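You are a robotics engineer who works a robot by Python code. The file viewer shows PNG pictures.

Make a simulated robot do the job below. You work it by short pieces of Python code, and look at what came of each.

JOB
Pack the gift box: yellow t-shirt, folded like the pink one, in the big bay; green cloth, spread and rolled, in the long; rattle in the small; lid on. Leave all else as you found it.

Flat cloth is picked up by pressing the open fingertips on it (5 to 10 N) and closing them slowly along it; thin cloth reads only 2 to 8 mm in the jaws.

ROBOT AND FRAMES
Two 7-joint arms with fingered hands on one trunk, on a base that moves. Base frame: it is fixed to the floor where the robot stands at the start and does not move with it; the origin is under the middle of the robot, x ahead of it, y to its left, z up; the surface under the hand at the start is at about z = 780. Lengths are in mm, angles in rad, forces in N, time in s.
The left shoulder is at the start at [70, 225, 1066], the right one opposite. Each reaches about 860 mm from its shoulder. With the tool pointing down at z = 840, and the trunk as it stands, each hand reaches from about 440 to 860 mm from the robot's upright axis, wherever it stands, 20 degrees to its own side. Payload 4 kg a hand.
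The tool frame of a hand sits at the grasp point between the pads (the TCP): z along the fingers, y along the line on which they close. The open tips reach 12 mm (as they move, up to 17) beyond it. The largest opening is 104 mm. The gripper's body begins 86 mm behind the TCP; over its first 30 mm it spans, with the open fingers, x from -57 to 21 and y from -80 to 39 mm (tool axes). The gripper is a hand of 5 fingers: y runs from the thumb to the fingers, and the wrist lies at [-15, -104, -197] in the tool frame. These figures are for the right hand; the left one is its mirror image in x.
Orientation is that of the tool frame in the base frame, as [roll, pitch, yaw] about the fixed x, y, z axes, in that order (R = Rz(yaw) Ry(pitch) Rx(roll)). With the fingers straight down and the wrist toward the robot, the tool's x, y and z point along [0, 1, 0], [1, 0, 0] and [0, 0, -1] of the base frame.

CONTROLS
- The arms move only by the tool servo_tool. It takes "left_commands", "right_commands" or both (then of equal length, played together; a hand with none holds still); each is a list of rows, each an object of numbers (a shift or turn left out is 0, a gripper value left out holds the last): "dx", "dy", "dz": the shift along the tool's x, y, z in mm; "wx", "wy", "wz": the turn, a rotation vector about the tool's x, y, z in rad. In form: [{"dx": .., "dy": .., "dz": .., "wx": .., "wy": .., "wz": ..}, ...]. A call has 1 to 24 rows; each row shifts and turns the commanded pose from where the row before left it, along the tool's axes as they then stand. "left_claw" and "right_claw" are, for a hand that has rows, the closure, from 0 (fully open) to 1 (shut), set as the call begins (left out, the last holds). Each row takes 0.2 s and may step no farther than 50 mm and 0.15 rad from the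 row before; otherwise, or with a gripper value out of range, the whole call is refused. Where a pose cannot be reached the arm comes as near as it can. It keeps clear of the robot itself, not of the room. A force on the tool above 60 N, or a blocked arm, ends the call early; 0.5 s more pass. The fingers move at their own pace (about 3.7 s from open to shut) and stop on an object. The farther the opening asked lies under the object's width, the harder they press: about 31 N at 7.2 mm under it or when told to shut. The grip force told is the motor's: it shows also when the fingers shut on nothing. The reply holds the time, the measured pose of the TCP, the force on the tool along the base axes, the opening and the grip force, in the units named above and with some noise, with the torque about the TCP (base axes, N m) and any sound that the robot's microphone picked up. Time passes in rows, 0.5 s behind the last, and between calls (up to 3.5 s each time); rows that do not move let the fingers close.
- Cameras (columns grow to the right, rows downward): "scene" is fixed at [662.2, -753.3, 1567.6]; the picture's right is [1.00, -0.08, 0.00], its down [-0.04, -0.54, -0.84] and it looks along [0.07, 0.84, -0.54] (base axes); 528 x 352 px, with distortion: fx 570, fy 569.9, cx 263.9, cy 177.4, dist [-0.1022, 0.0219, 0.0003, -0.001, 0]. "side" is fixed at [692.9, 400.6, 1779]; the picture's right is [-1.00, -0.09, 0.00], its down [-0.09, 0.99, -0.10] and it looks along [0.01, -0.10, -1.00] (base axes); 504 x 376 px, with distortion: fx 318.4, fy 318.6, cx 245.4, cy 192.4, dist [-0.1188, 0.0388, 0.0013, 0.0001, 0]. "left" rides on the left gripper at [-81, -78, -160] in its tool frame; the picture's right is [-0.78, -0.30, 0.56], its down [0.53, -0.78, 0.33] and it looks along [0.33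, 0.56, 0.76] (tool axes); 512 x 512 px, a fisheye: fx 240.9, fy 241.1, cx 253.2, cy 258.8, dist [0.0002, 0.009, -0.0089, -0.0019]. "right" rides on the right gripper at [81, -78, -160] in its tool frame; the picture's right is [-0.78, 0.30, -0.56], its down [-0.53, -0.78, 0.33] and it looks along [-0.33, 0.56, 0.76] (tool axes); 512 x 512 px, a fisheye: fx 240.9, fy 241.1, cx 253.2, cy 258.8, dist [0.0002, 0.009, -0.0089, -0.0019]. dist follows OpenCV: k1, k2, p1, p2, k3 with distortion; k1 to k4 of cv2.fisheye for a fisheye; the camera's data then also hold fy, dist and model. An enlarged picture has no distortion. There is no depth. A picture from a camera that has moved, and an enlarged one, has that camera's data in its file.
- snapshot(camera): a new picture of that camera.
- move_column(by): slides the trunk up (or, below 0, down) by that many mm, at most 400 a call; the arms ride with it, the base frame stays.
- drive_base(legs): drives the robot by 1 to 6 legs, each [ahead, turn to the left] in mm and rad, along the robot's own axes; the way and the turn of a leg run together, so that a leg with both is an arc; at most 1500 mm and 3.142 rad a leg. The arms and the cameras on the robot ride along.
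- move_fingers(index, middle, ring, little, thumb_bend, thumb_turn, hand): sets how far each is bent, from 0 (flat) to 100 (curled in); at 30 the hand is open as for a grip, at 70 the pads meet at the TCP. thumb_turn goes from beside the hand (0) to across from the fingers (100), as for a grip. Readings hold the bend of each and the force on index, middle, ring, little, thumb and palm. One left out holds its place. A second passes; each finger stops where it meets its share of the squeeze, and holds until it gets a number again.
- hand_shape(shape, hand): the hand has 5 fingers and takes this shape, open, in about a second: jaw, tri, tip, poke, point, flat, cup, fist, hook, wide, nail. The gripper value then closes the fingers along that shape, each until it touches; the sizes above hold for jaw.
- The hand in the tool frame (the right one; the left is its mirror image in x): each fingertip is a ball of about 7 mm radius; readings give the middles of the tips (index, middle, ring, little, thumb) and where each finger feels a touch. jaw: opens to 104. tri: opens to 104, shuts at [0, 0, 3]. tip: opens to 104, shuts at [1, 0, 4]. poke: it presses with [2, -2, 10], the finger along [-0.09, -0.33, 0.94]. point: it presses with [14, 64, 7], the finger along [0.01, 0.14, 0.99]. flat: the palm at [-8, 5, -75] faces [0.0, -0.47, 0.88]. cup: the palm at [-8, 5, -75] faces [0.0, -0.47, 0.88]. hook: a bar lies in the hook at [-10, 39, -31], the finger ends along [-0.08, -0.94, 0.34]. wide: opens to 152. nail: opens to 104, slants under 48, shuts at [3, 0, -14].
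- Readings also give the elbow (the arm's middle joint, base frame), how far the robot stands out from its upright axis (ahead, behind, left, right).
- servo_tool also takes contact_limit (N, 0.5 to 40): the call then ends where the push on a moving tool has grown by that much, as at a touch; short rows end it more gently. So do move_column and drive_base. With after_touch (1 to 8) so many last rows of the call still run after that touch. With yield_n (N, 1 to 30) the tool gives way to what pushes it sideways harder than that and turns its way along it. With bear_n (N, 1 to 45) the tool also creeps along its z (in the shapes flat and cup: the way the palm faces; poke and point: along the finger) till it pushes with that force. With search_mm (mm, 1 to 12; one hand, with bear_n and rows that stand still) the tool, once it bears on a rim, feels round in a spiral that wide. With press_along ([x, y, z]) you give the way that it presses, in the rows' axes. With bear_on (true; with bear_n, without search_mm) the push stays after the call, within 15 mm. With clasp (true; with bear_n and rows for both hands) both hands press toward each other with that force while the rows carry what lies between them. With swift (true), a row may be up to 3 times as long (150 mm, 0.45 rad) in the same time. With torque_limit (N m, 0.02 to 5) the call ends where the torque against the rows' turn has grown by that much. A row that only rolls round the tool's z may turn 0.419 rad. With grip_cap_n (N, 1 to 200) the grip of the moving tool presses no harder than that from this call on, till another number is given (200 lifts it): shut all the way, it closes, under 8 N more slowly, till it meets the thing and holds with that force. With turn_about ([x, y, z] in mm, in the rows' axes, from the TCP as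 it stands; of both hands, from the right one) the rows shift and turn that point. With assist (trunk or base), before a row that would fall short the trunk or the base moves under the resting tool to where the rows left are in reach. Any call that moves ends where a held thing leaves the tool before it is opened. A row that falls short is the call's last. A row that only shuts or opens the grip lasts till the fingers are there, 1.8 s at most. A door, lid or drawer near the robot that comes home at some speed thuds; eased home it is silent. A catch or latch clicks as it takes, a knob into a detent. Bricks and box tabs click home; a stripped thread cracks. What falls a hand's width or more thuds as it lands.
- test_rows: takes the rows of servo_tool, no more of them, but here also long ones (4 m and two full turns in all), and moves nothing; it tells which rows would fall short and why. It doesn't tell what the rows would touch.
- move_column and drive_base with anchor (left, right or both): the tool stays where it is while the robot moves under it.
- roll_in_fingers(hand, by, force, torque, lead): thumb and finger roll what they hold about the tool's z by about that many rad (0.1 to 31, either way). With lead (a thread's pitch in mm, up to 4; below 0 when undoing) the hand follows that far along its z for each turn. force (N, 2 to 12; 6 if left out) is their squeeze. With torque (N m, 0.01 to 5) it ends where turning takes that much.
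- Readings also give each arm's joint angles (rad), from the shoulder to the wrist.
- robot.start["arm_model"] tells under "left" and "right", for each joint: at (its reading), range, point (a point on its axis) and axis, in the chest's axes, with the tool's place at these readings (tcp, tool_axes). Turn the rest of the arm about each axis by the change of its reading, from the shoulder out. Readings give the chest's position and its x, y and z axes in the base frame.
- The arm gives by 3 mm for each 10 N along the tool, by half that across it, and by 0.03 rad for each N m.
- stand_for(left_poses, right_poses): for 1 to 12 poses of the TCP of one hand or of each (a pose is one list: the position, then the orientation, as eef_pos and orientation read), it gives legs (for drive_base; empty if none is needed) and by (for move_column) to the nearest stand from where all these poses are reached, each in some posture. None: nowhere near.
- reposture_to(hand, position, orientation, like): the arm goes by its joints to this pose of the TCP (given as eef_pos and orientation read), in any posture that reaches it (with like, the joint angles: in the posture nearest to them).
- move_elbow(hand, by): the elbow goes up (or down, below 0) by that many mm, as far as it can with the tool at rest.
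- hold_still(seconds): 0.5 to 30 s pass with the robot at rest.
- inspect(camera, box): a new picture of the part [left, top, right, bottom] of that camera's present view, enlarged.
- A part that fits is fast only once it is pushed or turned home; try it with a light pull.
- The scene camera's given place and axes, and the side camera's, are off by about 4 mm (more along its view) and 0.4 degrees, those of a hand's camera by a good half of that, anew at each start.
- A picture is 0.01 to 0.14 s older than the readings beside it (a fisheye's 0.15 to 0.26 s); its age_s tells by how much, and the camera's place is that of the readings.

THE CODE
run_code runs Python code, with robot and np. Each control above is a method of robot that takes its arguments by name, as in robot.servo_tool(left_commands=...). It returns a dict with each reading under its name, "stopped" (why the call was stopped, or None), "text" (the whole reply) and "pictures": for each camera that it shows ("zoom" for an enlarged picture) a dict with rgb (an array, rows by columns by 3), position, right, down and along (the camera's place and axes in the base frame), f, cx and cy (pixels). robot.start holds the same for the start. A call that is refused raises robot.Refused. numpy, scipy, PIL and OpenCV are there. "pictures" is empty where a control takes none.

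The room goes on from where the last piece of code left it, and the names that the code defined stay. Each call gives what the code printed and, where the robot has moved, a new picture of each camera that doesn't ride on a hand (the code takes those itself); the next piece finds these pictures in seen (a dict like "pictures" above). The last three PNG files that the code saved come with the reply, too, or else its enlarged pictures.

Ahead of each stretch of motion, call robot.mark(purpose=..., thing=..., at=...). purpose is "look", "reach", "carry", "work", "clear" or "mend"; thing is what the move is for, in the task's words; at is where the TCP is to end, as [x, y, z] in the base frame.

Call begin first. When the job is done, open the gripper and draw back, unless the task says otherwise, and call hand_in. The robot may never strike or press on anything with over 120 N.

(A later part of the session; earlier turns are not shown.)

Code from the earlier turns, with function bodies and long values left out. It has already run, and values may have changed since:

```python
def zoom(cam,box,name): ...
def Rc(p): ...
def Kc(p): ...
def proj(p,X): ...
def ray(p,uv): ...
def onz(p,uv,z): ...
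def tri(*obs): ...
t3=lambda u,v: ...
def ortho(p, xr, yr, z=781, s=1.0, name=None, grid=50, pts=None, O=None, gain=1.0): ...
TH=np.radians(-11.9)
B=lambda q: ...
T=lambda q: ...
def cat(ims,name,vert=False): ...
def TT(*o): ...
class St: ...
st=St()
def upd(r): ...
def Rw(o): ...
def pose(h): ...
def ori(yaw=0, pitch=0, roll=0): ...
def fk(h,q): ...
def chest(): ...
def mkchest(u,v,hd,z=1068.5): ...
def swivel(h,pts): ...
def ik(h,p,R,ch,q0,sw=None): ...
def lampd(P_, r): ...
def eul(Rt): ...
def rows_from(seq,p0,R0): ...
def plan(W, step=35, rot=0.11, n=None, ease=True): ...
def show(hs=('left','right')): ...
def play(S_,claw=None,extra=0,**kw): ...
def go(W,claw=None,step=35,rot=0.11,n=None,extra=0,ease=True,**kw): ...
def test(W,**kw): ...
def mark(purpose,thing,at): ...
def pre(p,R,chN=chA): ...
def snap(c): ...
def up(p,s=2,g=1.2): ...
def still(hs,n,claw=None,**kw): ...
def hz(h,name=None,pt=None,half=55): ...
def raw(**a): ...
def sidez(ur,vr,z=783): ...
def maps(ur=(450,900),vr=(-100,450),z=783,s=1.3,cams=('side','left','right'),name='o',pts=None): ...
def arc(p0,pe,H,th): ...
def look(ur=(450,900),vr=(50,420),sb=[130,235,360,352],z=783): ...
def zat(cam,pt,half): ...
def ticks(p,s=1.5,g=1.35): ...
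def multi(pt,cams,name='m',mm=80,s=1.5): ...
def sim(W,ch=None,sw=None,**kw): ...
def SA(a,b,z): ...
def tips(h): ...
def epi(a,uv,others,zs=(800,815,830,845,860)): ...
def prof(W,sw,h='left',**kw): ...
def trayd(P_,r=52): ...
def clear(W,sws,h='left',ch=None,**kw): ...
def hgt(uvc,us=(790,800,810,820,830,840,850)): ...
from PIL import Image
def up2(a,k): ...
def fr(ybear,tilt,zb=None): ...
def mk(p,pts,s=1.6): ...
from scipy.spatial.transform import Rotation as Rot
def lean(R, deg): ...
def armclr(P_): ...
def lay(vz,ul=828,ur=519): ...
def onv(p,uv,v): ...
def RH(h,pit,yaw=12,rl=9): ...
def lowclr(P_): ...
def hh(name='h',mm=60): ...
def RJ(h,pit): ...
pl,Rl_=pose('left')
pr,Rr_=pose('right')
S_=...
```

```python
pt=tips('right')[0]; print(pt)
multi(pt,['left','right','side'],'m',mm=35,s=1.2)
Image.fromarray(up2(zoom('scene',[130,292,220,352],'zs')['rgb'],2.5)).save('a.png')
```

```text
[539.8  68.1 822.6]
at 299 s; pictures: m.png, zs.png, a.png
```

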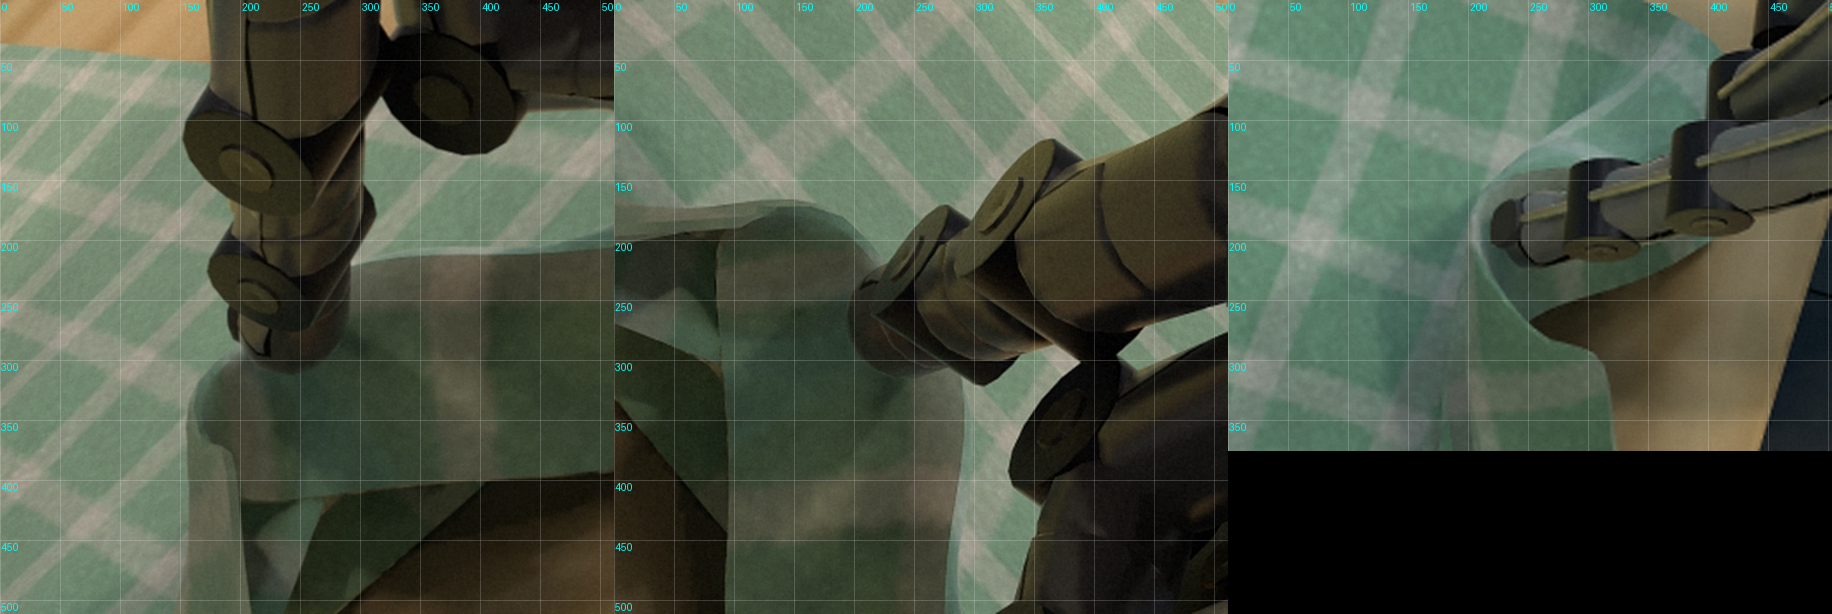

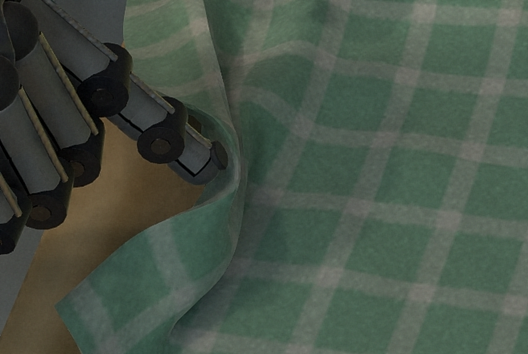

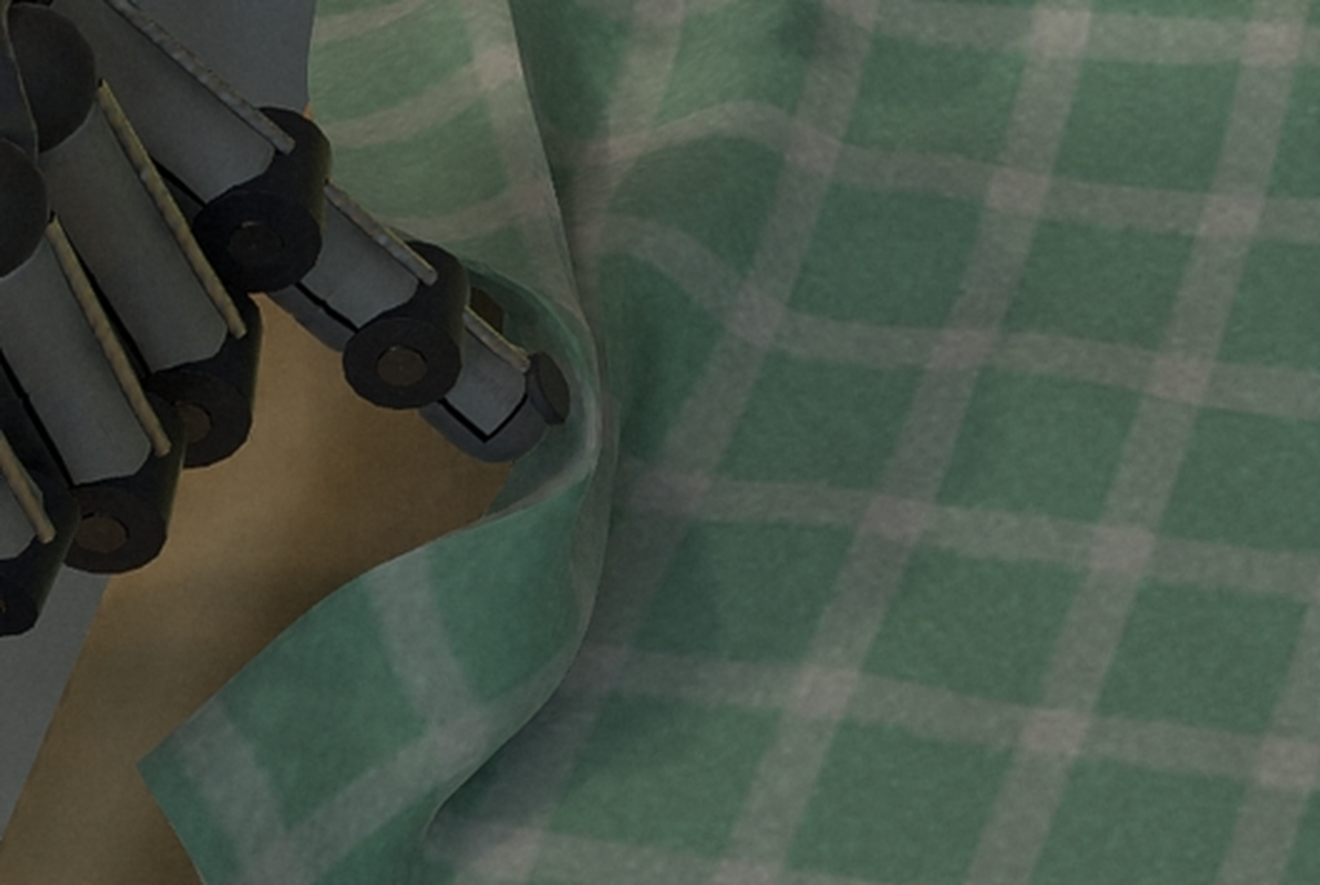

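```python
def RT(h,pit): return RH(h,pit,yaw=12,rl=9)
W={'left':[((480,184,800),RT('left',30)),((470,186,786),RT('left',42))],'right':[((480,48,798),RT('right',30)),((470,46,786),RT('right',42))]}
sim(W); clear(W,[20,30,40]); print(test(W)['text'][:120])
```

```text
Traceback (most recent call last):
  File "code31", line 3, in sim
    S_=plan(W,**kw)
  File "code11", line 14, in plan
    W={h:[pose(h)]+[(np.array(p,float),R) for p,R in w] for h,w in W.items()}
          ~~~~^^^
  File "code10", line 10, in pose
    return T(st.r[h+'_eef_pos']),RT.T@Rw(st.r[h+'_orientation'])
           ~^^^^^^^^^^^^^^^^^^^^
  File "code7", line 5, in <lambda>
    T=lambda q:RT.T@np.array(q,float)    # base -> table
               ^^^^
AttributeError: 'function' object has no attribute 'T'
at 299 s; pictures: none, as the robot has not moved
```

```python
print(TH)
th_=TH if abs(TH)<1 else np.radians(TH)
RT=Rot.from_euler('z',th_).as_matrix()
show()
def Rp(h,pit): return RH(h,pit,yaw=12,rl=9)
W={'left':[((480,184,800),Rp('left',30)),((470,186,786),Rp('left',42))],'right':[((480,48,798),Rp('right',30)),((470,46,786),Rp('right',42))]}
sim(W); clear(W,[20,30,40]); print(test(W)['text'][:120])
```

```text
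-0.20769418098732523
left p [485.8 182.2 808.5] y [0.92, -0.29, 0.28] z [0.27, -0.07, -0.96] F [ 1.1  0.1 -0.3] w 100.0 g 0.1 ff [0.0, 0.0, 0.0, 0.1, 0.1, 0.0] 
    elbow [ 77.7 373.  869. ] sw 28 q [-0.18, 0.43, -0.25, 2.28, 0.2, -1.04, 0.19] lamp 158
right p [486.6  50.6 807.9] y [0.91, 0.29, 0.28] z [0.28, 0.07, -0.96] F [0.5 0.4 1.9] w 98.9 g 0.1 ff [0.0, 0.1, 0.0, 0.0, 0.0, 0.1] 
    elbow [ 373.1 -315.8  995. ] sw 73 q [0.99, 0.38, -1.72, 2.05, -0.01, -1.43, 1.52] lamp 398
t 298.6 stopped None chest [  43.2   15.  1172.1] hd -0.1
left maxerr 0.0 sw 24..28 lamp min 162 elbow zmin 870 q [-0.53, 0.3, -0.15, 2.13, 0.01, -0.16, 0.15]
right maxerr 0.0 sw 70..73 lamp min 398 elbow zmin 948 q [0.81, 0.37, -1.95, 1.94, -0.75, -1.54, 1.78]
sw,lamp,low,-err [(20, 164.0, 51.0, -0.0), (30, 161.0, 42.0, -0.0), (40, 150.0, 59.0, -0.0)] q [-0.47, 0.54, -0.33, 2.13, -0.92, -0.29, 1.22]
6 rows: every row is in reach
left fingertips at the last pose, as now bent (base frame): [[535.0, 64.0, 821.0], [472.0, 107.0, 816.0], [473.0, 125.0, 819.0], [474.0, 137.0, 822.0], [461.0, 104.0, 744.0]]
right fingertips at the last pose, as now bent (base frame): [[513.0, -49.0, 824.0], [436.0, -62.0, 819.0], [428.0, -78.0, 822.0], [423.0, -90.0, 826.0], [427.0, -56.0, 744.0]]
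every row is in reach
left fingertips at the last pose, as now bent (base frame): [[535.0, 64.0, 821.0], [472.0, 107.0,
at 299 s; pictures: scene, side
```

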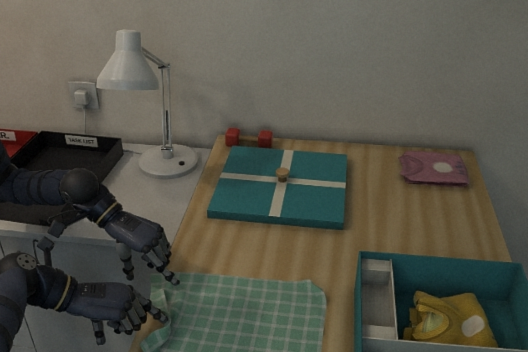

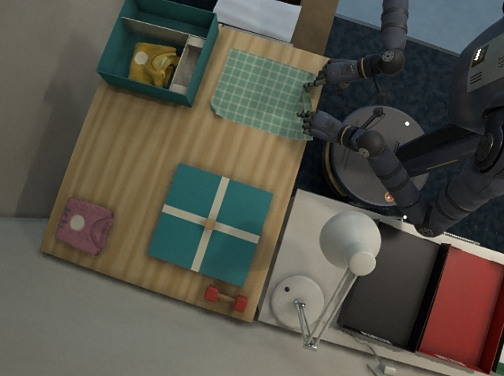

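```python
W={'left':[((478,186,799),Rp('left',26)),((469,190,786),Rp('left',35))],'right':[((483,50,796),Rp('right',22)),((469,48,784),Rp('right',36))]}
go(W,claw={'left':0.66,'right':0.66},n=12)
show(); print(tips('left')[[0,4]],tips('right')[[0,4]])
maps((420,600),(-50,260),z=783,s=1.9,cams=('side','left','right'))
hh(mm=80)
```

```text
| left joints allow a turn about the tool's z of: [1.047, -0.349]
  | right joints allow a turn about the tool's z of: [1.571, -2.094]
left p [468.6 190.  785.8] y [0.78, -0.21, 0.59] z [0.57, -0.16, -0.81] F [1.7 0.4 0.6] w 35.5 g 0.0 ff [0.1, 0.1, 0.0, 0.1, 0.1, 0.1] 
    elbow [-16.  352.3 886. ] sw 27 q [-0.5, 0.36, -0.16, 2.18, 0.07, -0.35, 0.18] lamp 209
right p [468.6  47.  783.6] y [0.77, 0.21, 0.6] z [0.58, 0.15, -0.8] F [ 1.9 -1.6  1.5] w 35.7 g 0.0 ff [0.1, 0.0, 0.1, 0.0, 0.0, 0.0] 
    elbow [ 339.2 -314.8  951. ] sw 69 q [0.83, 0.38, -1.91, 1.97, -0.63, -1.5, 1.75] lamp 442
t 301.6 stopped None chest [  43.2   14.9 1171.6] hd -0.1
[[489.3 184.7 796.2]
 [450.6 194.2 769. ]] [[490.   53.6 795.4]
 [451.4  42.7 765.6]]
at 302 s; pictures: scene, side, o.png, h.png
```

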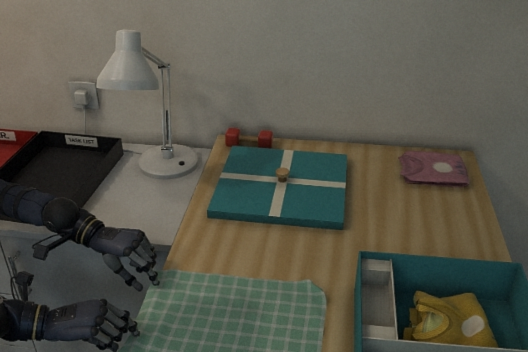

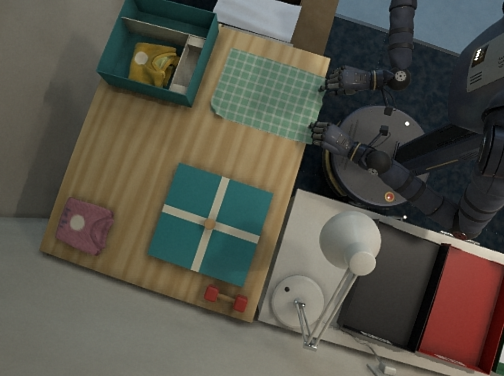

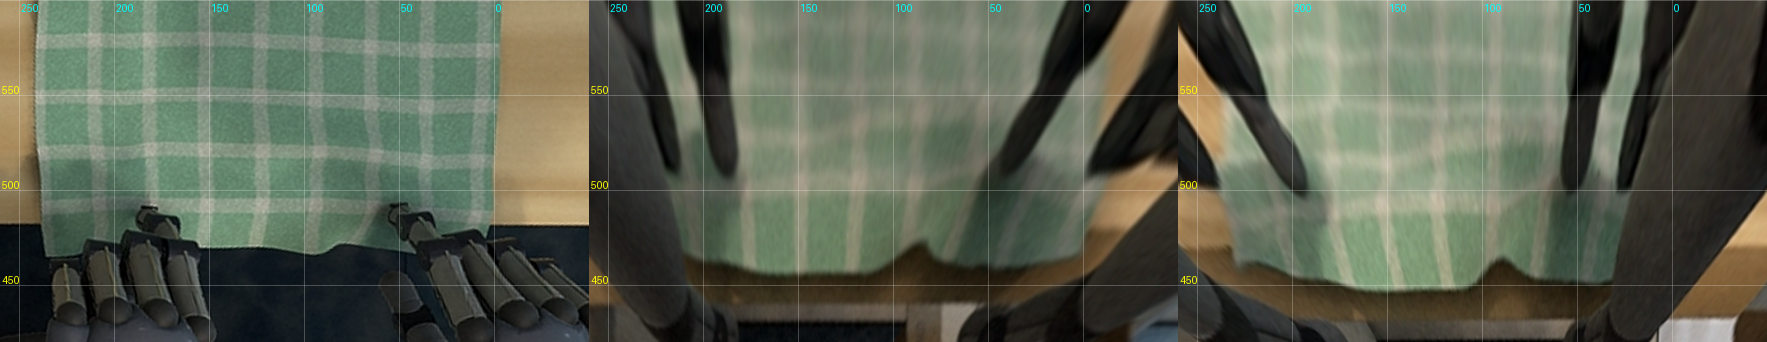

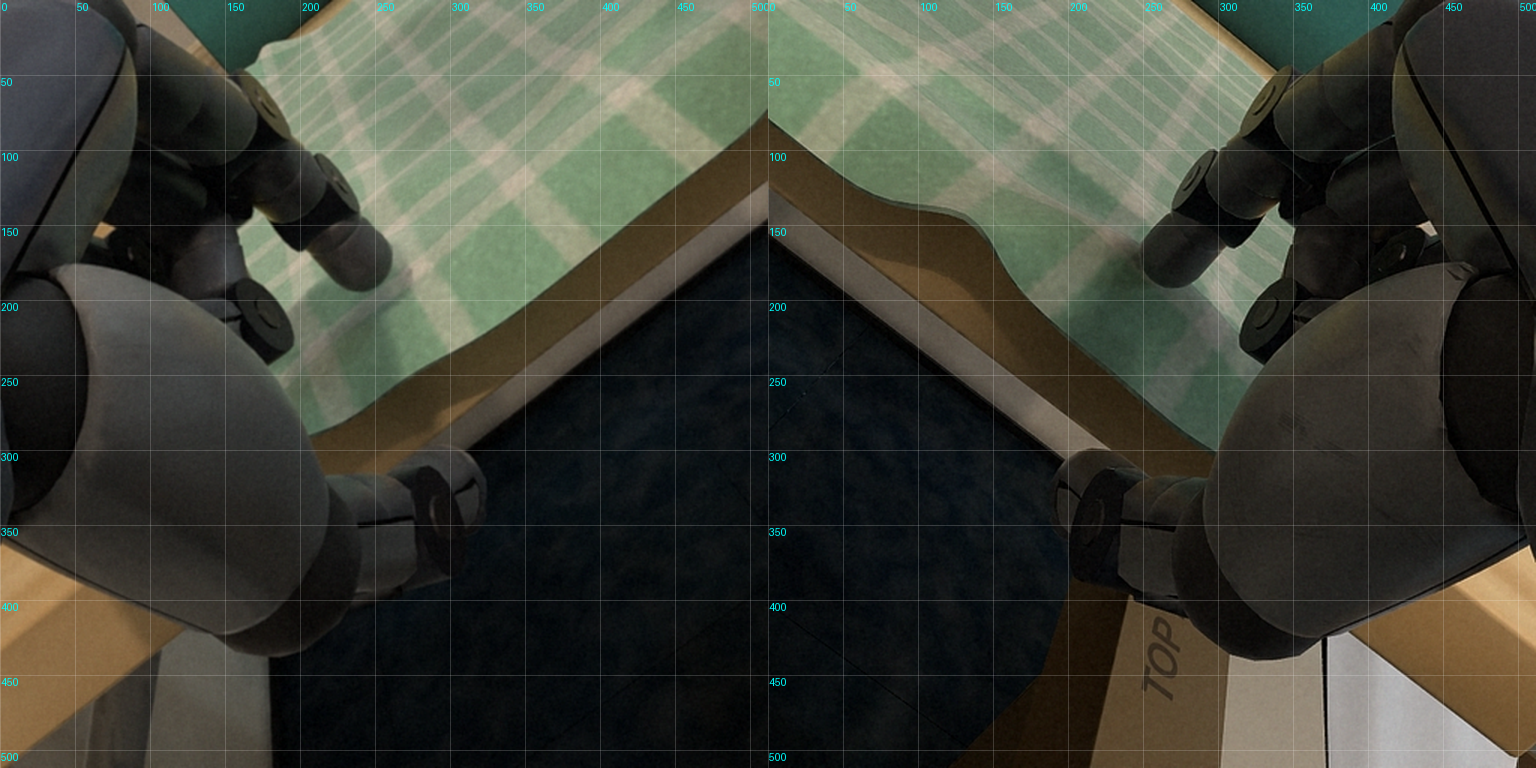

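```python
Rl_,Rr_=Rp('left',36),Rp('right',36)
go({'left':[((474,186,782.5),Rl_),((488,183,782.5),Rl_)],'right':[((474,49,782),Rr_),((487.5,52,782.3),Rr_)]},step=7)
show(); print(tips('left')[[0,4]],tips('right')[[0,4]])
hh(mm=50)
```

```text
| left joints allow a turn about the tool's z of: [1.047, -0.349]
  | right joints allow a turn about the tool's z of: [1.571, -2.094]
left p [488.4 183.3 783.2] y [0.77, -0.2, 0.61] z [0.59, -0.15, -0.8] F [-0.5 -0.3  0. ] w 35.5 g 0.1 ff [0.0, 0.1, 0.0, 0.0, 0.0, 0.0] 
    elbow [ -0.2 340.3 875. ] sw 23 q [-0.44, 0.32, -0.18, 2.13, 0.05, -0.34, 0.17] lamp 216
right p [487.8  53.  782.8] y [0.77, 0.2, 0.6] z [0.58, 0.16, -0.8] F [ 0.1 -1.7  1. ] w 35.7 g 0.1 ff [0.1, 0.0, 0.0, 0.0, 0.0, 0.0] 
    elbow [ 342.5 -311.1  954. ] sw 71 q [0.84, 0.37, -1.88, 1.93, -0.6, -1.45, 1.76] lamp 435
t 302.8 stopped None chest [  43.2   15.  1171.6] hd -0.1
[[508.9 178.1 794.1]
 [470.7 187.3 766. ]] [[509.3  59.5 794.5]
 [470.5  48.8 764.8]]
at 303 s; pictures: scene, side, h.png
```

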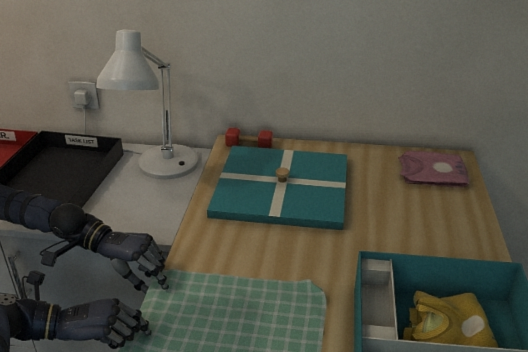

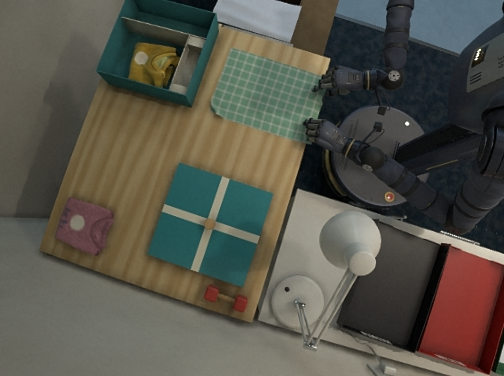

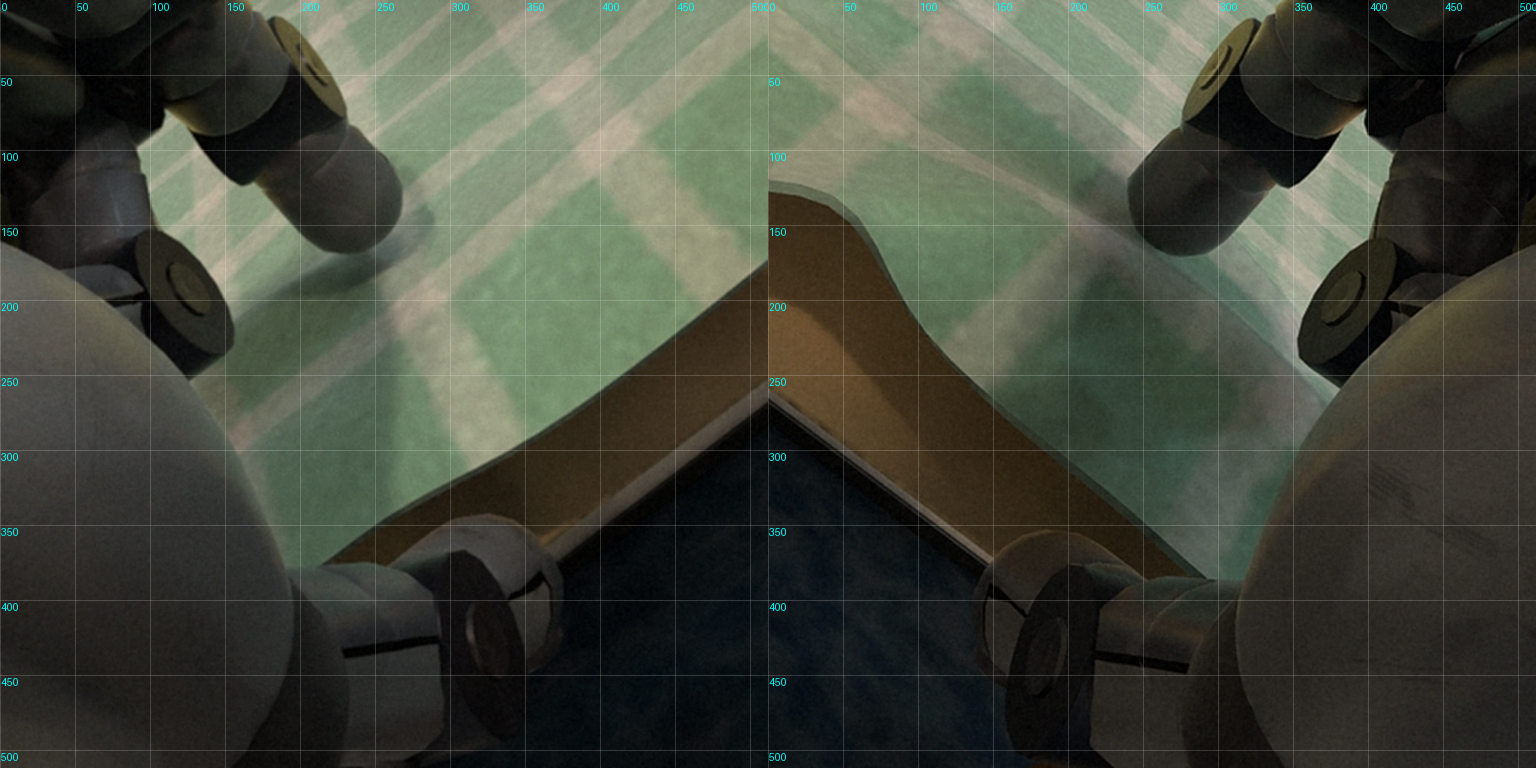

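```python
uz=[(486,783),(483.9,783.3),(481.7,784.4),(479.5,786.1),(477.3,787.7),(475.3,789.4),(475,790),(475,790)]
S_={'left':[(np.array([u+0.5,183,z]),Rl_) for u,z in uz],'right':[(np.array([u,52.5,z]),Rr_) for u,z in uz]}
play(S_,claw={'left':1.0,'right':1.0},grip_cap_n=12)
show(); print(tips('left')[[0,4]],tips('right')[[0,4]])
hh(mm=50)
```

```text
| left joints allow a turn about the tool's z of: [1.047, -0.349]
  | right joints allow a turn about the tool's z of: [1.571, -2.094]
left p [474.9 182.9 789.5] y [0.77, -0.21, 0.6] z [0.58, -0.16, -0.8] F [ 0.9 -0.8  0.4] w 0.0 g 11.9 ff [0.0, 0.1, 0.0, 0.0, 0.0, 0.0] 
    elbow [-11.4 345.1 882.1] sw 24 q [-0.48, 0.33, -0.17, 2.17, 0.05, -0.35, 0.17] lamp 212
right p [475.2  51.5 789.6] y [0.77, 0.2, 0.6] z [0.58, 0.15, -0.8] F [ 1.7 -2.8 -0.2] w 0.0 g 11.7 ff [0.0, 0.0, 0.0, 0.0, 0.0, 0.0] 
    elbow [ 342.3 -310.1  953. ] sw 69 q [0.84, 0.36, -1.89, 1.97, -0.6, -1.51, 1.74] lamp 433
t 304.9 stopped None chest [  43.2   15.  1171.9] hd -0.1
[[478.4 179.7 787.9]
 [469.1 184.6 779. ]] [[479.3  56.1 789.3]
 [470.7  50.3 781.3]]
at 306 s; pictures: scene, side, h.png
```

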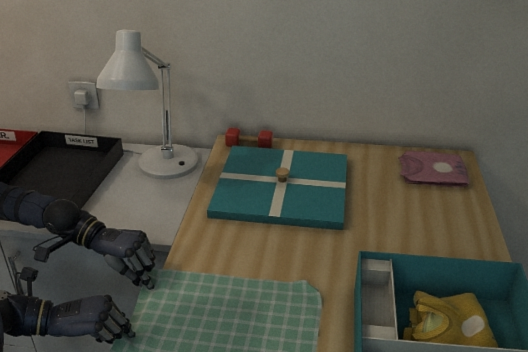

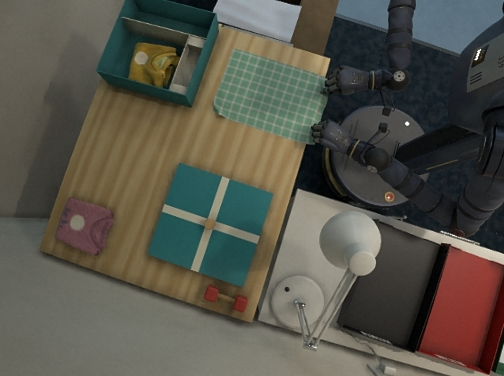

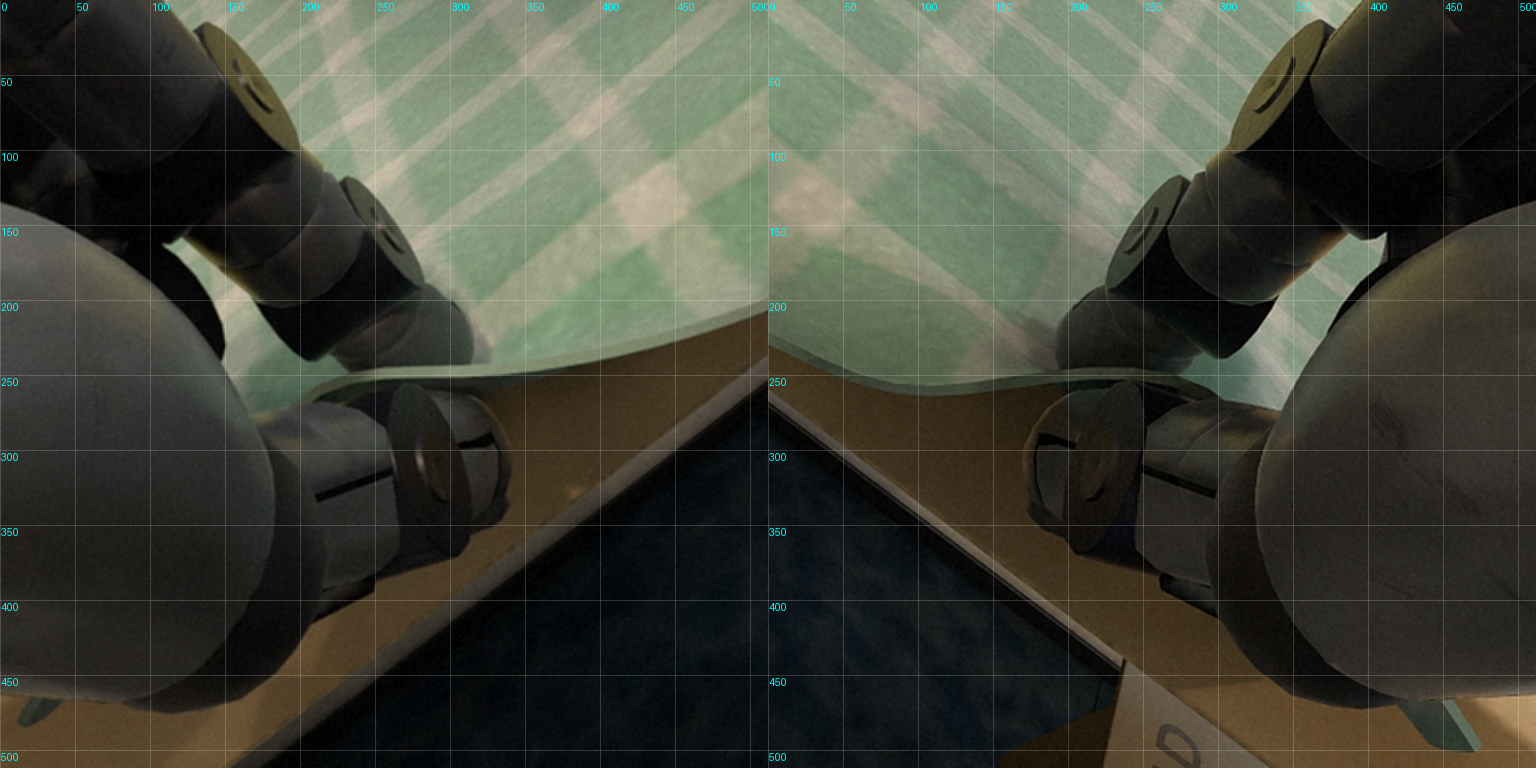

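```python
VL,VR=183,52
def both(seq,vl=None,vr=None,Rf=None,dul=0,dur=0):
    Rf=Rf or Rp
    return {'left':[((u+dul,vl or VL,z),Rf('left',p)) for u,z,p in seq],'right':[((u+dur,vr or VR,z),Rf('right',p)) for u,z,p in seq]}
W=both([(480,808,24),(500,826,0),(526,824,-24),(541,805,-38)])
sim(W); clear(W,[22,30,40,50]); print(test(W)['text'][:120])
```

```text
left maxerr 0.0 sw 23..27 lamp min 115 elbow zmin 865 q [0.55, 0.28, -0.29, 1.52, 0.68, -1.91, 0.31]
right maxerr 0.0 sw 69..73 lamp min 391 elbow zmin 961 q [1.1, 0.24, -1.34, 1.33, 1.25, -1.35, 0.94]
sw,lamp,low,-err [(22, 120.0, 42.0, -0.0), (30, 103.0, 38.0, -0.0), (40, 78.0, 58.0, -0.0), (50, 49.0, 81.0, -0.0)] q [0.72, 0.55, -0.7, 1.52, 1.06, -1.65, 0.53]
14 rows: every row is in reach
left fingertips at the last pose, as now bent (base frame): [[567.0, 64.0, 801.0], [604.0, 78.0, 850.0], [610.0, 95.0, 853.0], [617.0, 106.0, 854.0], [558.0, 71.0, 808.0]]
right fingertips at the last pose, as now bent (base frame): [[542.0, -57.0, 801.0], [569.0, -85.0, 850.0], [569.0, -102.0, 853.0], [570.0, -115.0, 854.0], [531.0, -60.0, 807.0]]
every row is in reach
left fingertips at the last pose, as now bent (base frame): [[567.0, 64.0, 801.0], [604.0, 78.0, 8
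at 306 s; pictures: scene, side
```

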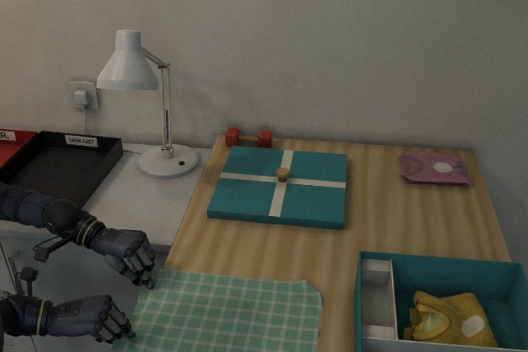

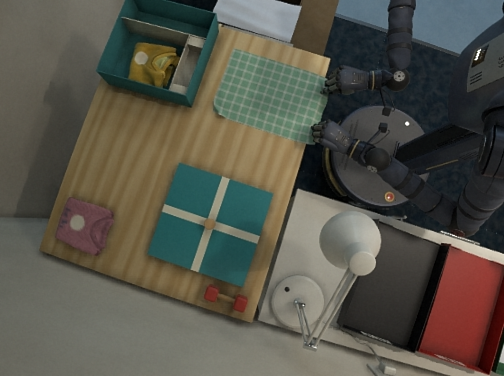

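```python
mark('work','green cloth',(541,52,805))
go(W,rot=0.13)
show()
def rv(u=530,name='m',mm=110):
    multi((u,117,795),['left','right'],name,mm=mm,s=1.5)
    a=zoom('scene',[120,262,256,352],'zs')
    Image.fromarray(up2(a['rgb'],2.5)).save('a.png')
rv()
```

```text
| left joints allow a turn about the tool's z of: [1.571, -2.094]
  | right joints allow a turn about the tool's z of: [1.396, -1.571]
left p [541.6 183.1 804.9] y [0.79, -0.2, -0.58] z [-0.61, -0.15, -0.78] F [-0.1  1.3  0. ] w 0.0 g 11.7 ff [0.1, 0.0, 0.0, 0.1, 0.0, 0.0] 
    elbow [300.5 349.5 920. ] sw 31 q [0.58, 0.36, -0.4, 1.52, 0.79, -1.84, 0.38] lamp 107
right p [541.3  53.5 805.6] y [0.79, 0.21, -0.58] z [-0.61, 0.16, -0.78] F [-1.3  2.  -1.6] w 0.0 g 12.2 ff [0.1, 0.1, 0.0, 0.0, 0.0, 0.0] 
    elbow [ 406.8 -272.  1031. ] sw 71 q [1.12, 0.25, -1.37, 1.32, 1.27, -1.32, 0.94] lamp 440
t 308.9 stopped None chest [  43.7   14.9 1172.6] hd -0.1
at 309 s; pictures: scene, side, m.png, zs.png, a.png
```

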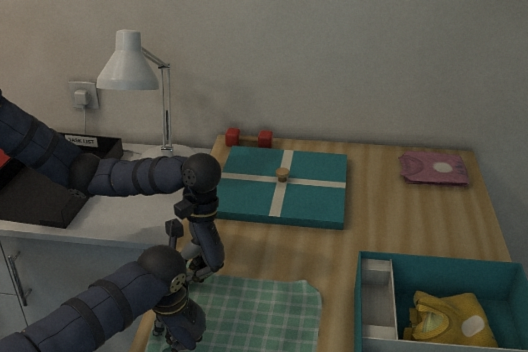

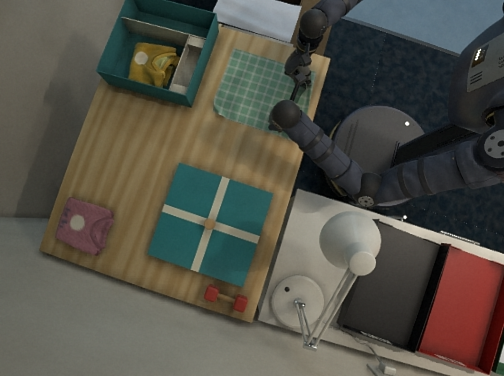

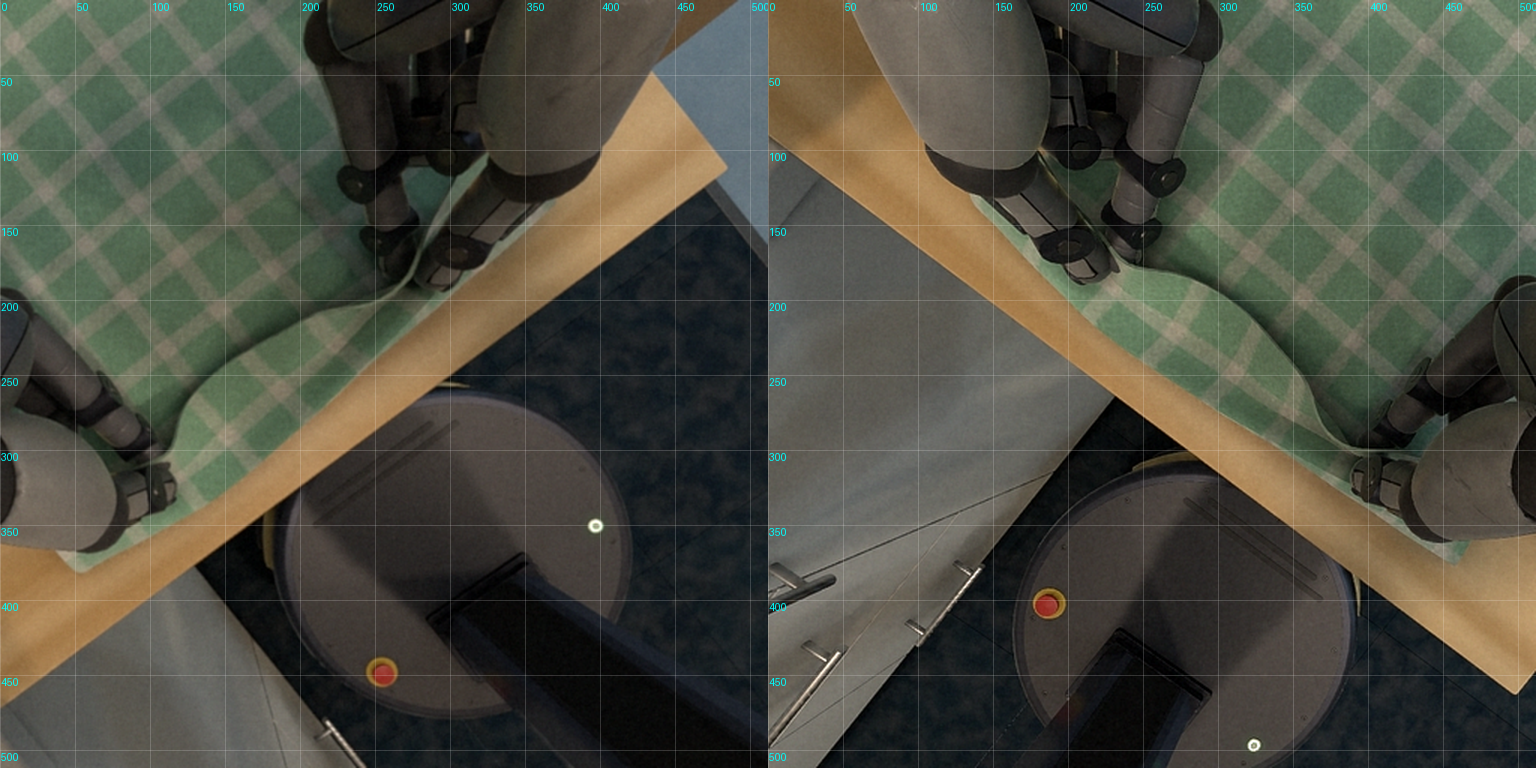

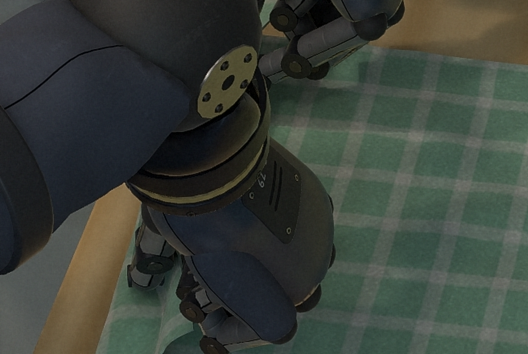

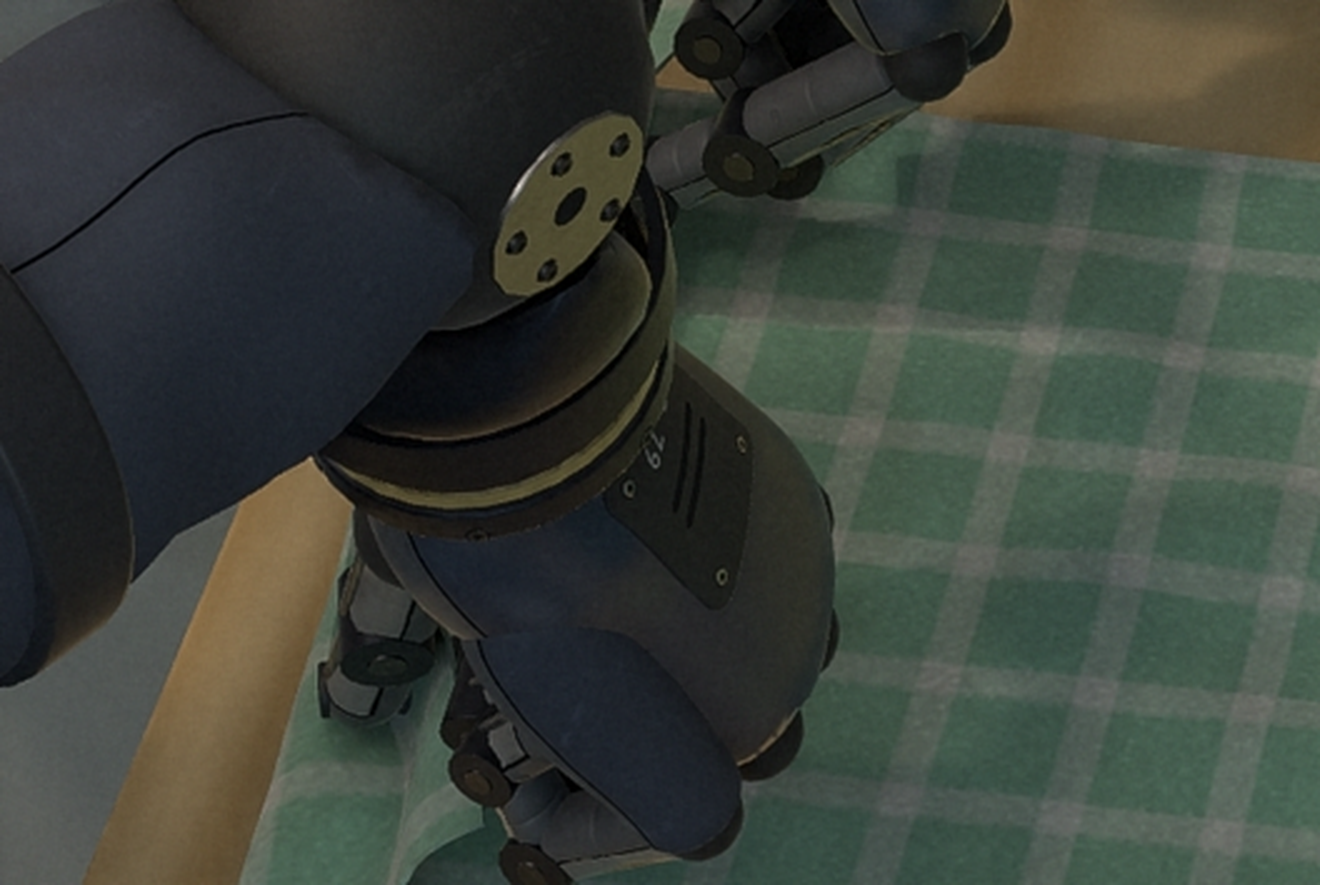

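```python
maps((450,640),(-40,270),z=795,s=1.9,cams=('side','left','right'))
print(tips('left')[[0,1,4]],tips('right')[[0,1,4]])
```

```text
[[541.2 180.2 802.7]
 [575.7 201.  850.5]
 [532.  185.2 806.8]] [[541.9  56.6 800.4]
 [575.9  35.1 849.1]
 [531.9  51.  807.4]]
at 309 s; pictures: o.png
```

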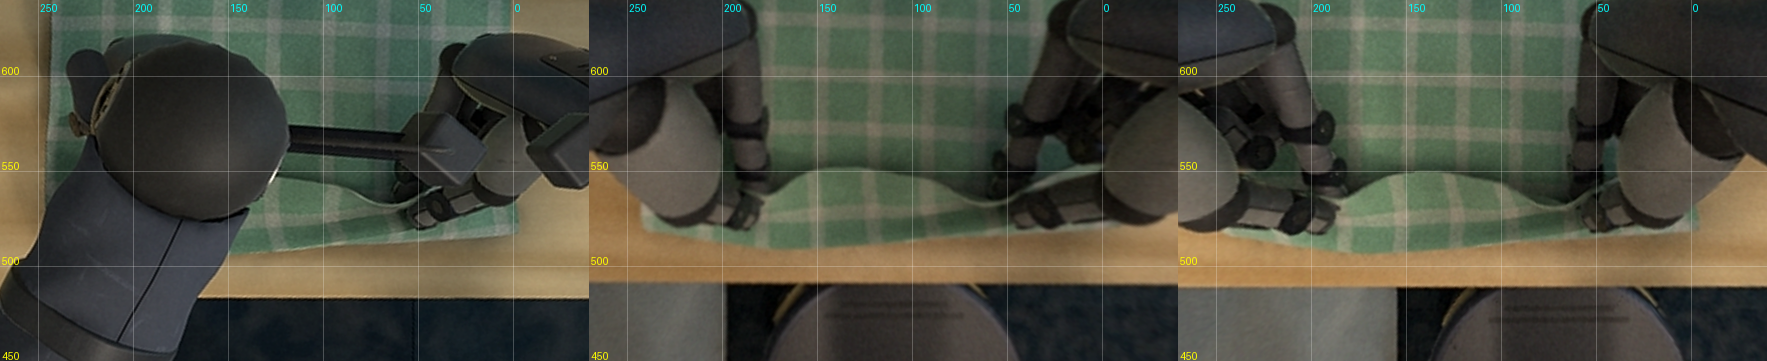

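```python
W={'left':[((544,VL,797),Rp('left',-38)),((540,VL,793.5),Rp('left',-38)),((501,VL,793.5),Rp('left',-38))],
   'right':[((535,VR,799),Rp('right',-38)),((530,VR,796),Rp('right',-38)),((492,VR,796),Rp('right',-38))]}
go(W,step=9)
show(); print(tips('left')[[0,4]],tips('right')[[0,4]])
maps((430,620),(-40,270),z=790,s=1.9,cams=('side','left','right'))
```

```text
| left joints allow a turn about the tool's z of: [1.92, -2.443]
  | right joints allow a turn about the tool's z of: [1.745, -1.92]
left p [501.2 182.8 794. ] y [0.79, -0.2, -0.57] z [-0.61, -0.16, -0.78] F [-0.   2.5  0.4] w 0.0 g 12.0 ff [0.0, 0.0, 0.0, 0.0, 0.0, 0.0] 
    elbow [269.7 373.7 911. ] sw 36 q [0.48, 0.44, -0.44, 1.68, 0.85, -1.8, 0.47] lamp 104
right p [491.5  51.2 795.7] y [0.79, 0.21, -0.57] z [-0.61, 0.15, -0.78] F [ 1.5  2.7 -1.1] w 0.0 g 11.8 ff [0.0, 0.0, 0.0, 0.0, 0.1, 0.0] 
    elbow [ 396.5 -295.6 1022. ] sw 72 q [1.08, 0.32, -1.42, 1.53, 1.21, -1.31, 1.1] lamp 424
t 311.1 stopped None chest [  43.3   15.  1172.3] hd -0.1
[[500.8 179.9 791.8]
 [491.6 184.9 795.9]] [[492.1  54.3 790.5]
 [482.   48.9 797.4]]
at 311 s; pictures: scene, side, o.png
```

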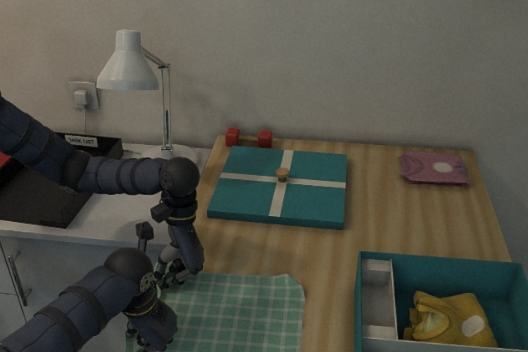

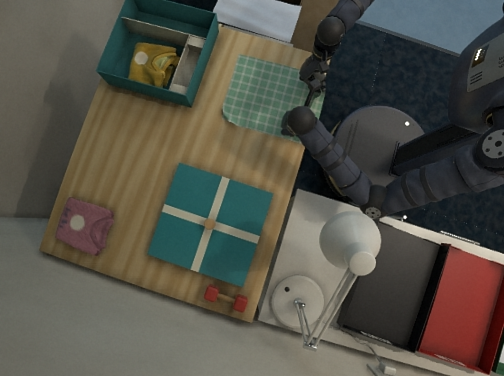

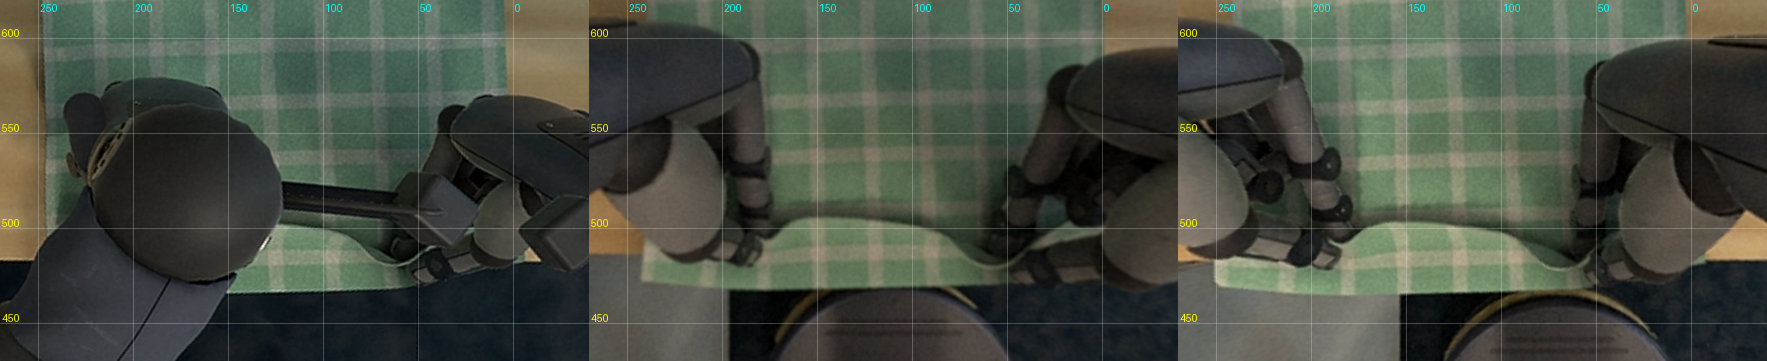

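```python
def seqS(seq,dur=0,Rf=None,vl=None,vr=None):
    Rf=Rf or Rp
    return {'left':[(np.array([u,vl or VL,z],float),Rf('left',p)) for u,z,p in seq],'right':[(np.array([u+dur,vr or VR,z+0.0],float),Rf('right',p)) for u,z,p in seq]}
play(seqS([(502,798,-38),(504,801,-38),(507,802,-38),(513,802,-37),(521,803,-35),(529,806,-31),(533,812,-26),(531,820,-19),(522,827,-12),(510,830,-5)],dur=-5),claw={'left':0.86,'right':0.86})
show()
maps((430,620),(-40,270),z=790,s=1.9,cams=('side','left','right'))
rv(490)
```

```text
| left joints allow a turn about the tool's z of: [3.665, -0.873]
  | right joints allow a turn about the tool's z of: [1.92, -1.047]
left p [509.2 183.7 830.5] y [0.98, -0.2, -0.05] z [-0.08, -0.16, -0.98] F [ 0.3  0.6 -0.4] w 13.8 g 0.1 ff [0.0, 0.0, 0.1, 0.0, 0.1, 0.0] 
    elbow [196.2 426.6 911.1] sw 43 q [0.24, 0.63, -0.41, 2.13, 0.6, -1.39, 0.54] lamp 85
right p [504.6  52.4 829.6] y [0.98, 0.2, -0.05] z [-0.09, 0.16, -0.98] F [-0.1  0.6  0.3] w 16.8 g 0.1 ff [0.0, 0.1, 0.0, 0.0, 0.1, 0.1] 
    elbow [ 389.1 -323.7 1029. ] sw 75 q [1.1, 0.41, -1.54, 1.94, 0.56, -1.3, 1.45] lamp 399
t 313.5 stopped None chest [  42.9   15.1 1173. ] hd -0.1
at 313 s; pictures: scene, side, m.png, zs.png, a.png
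```

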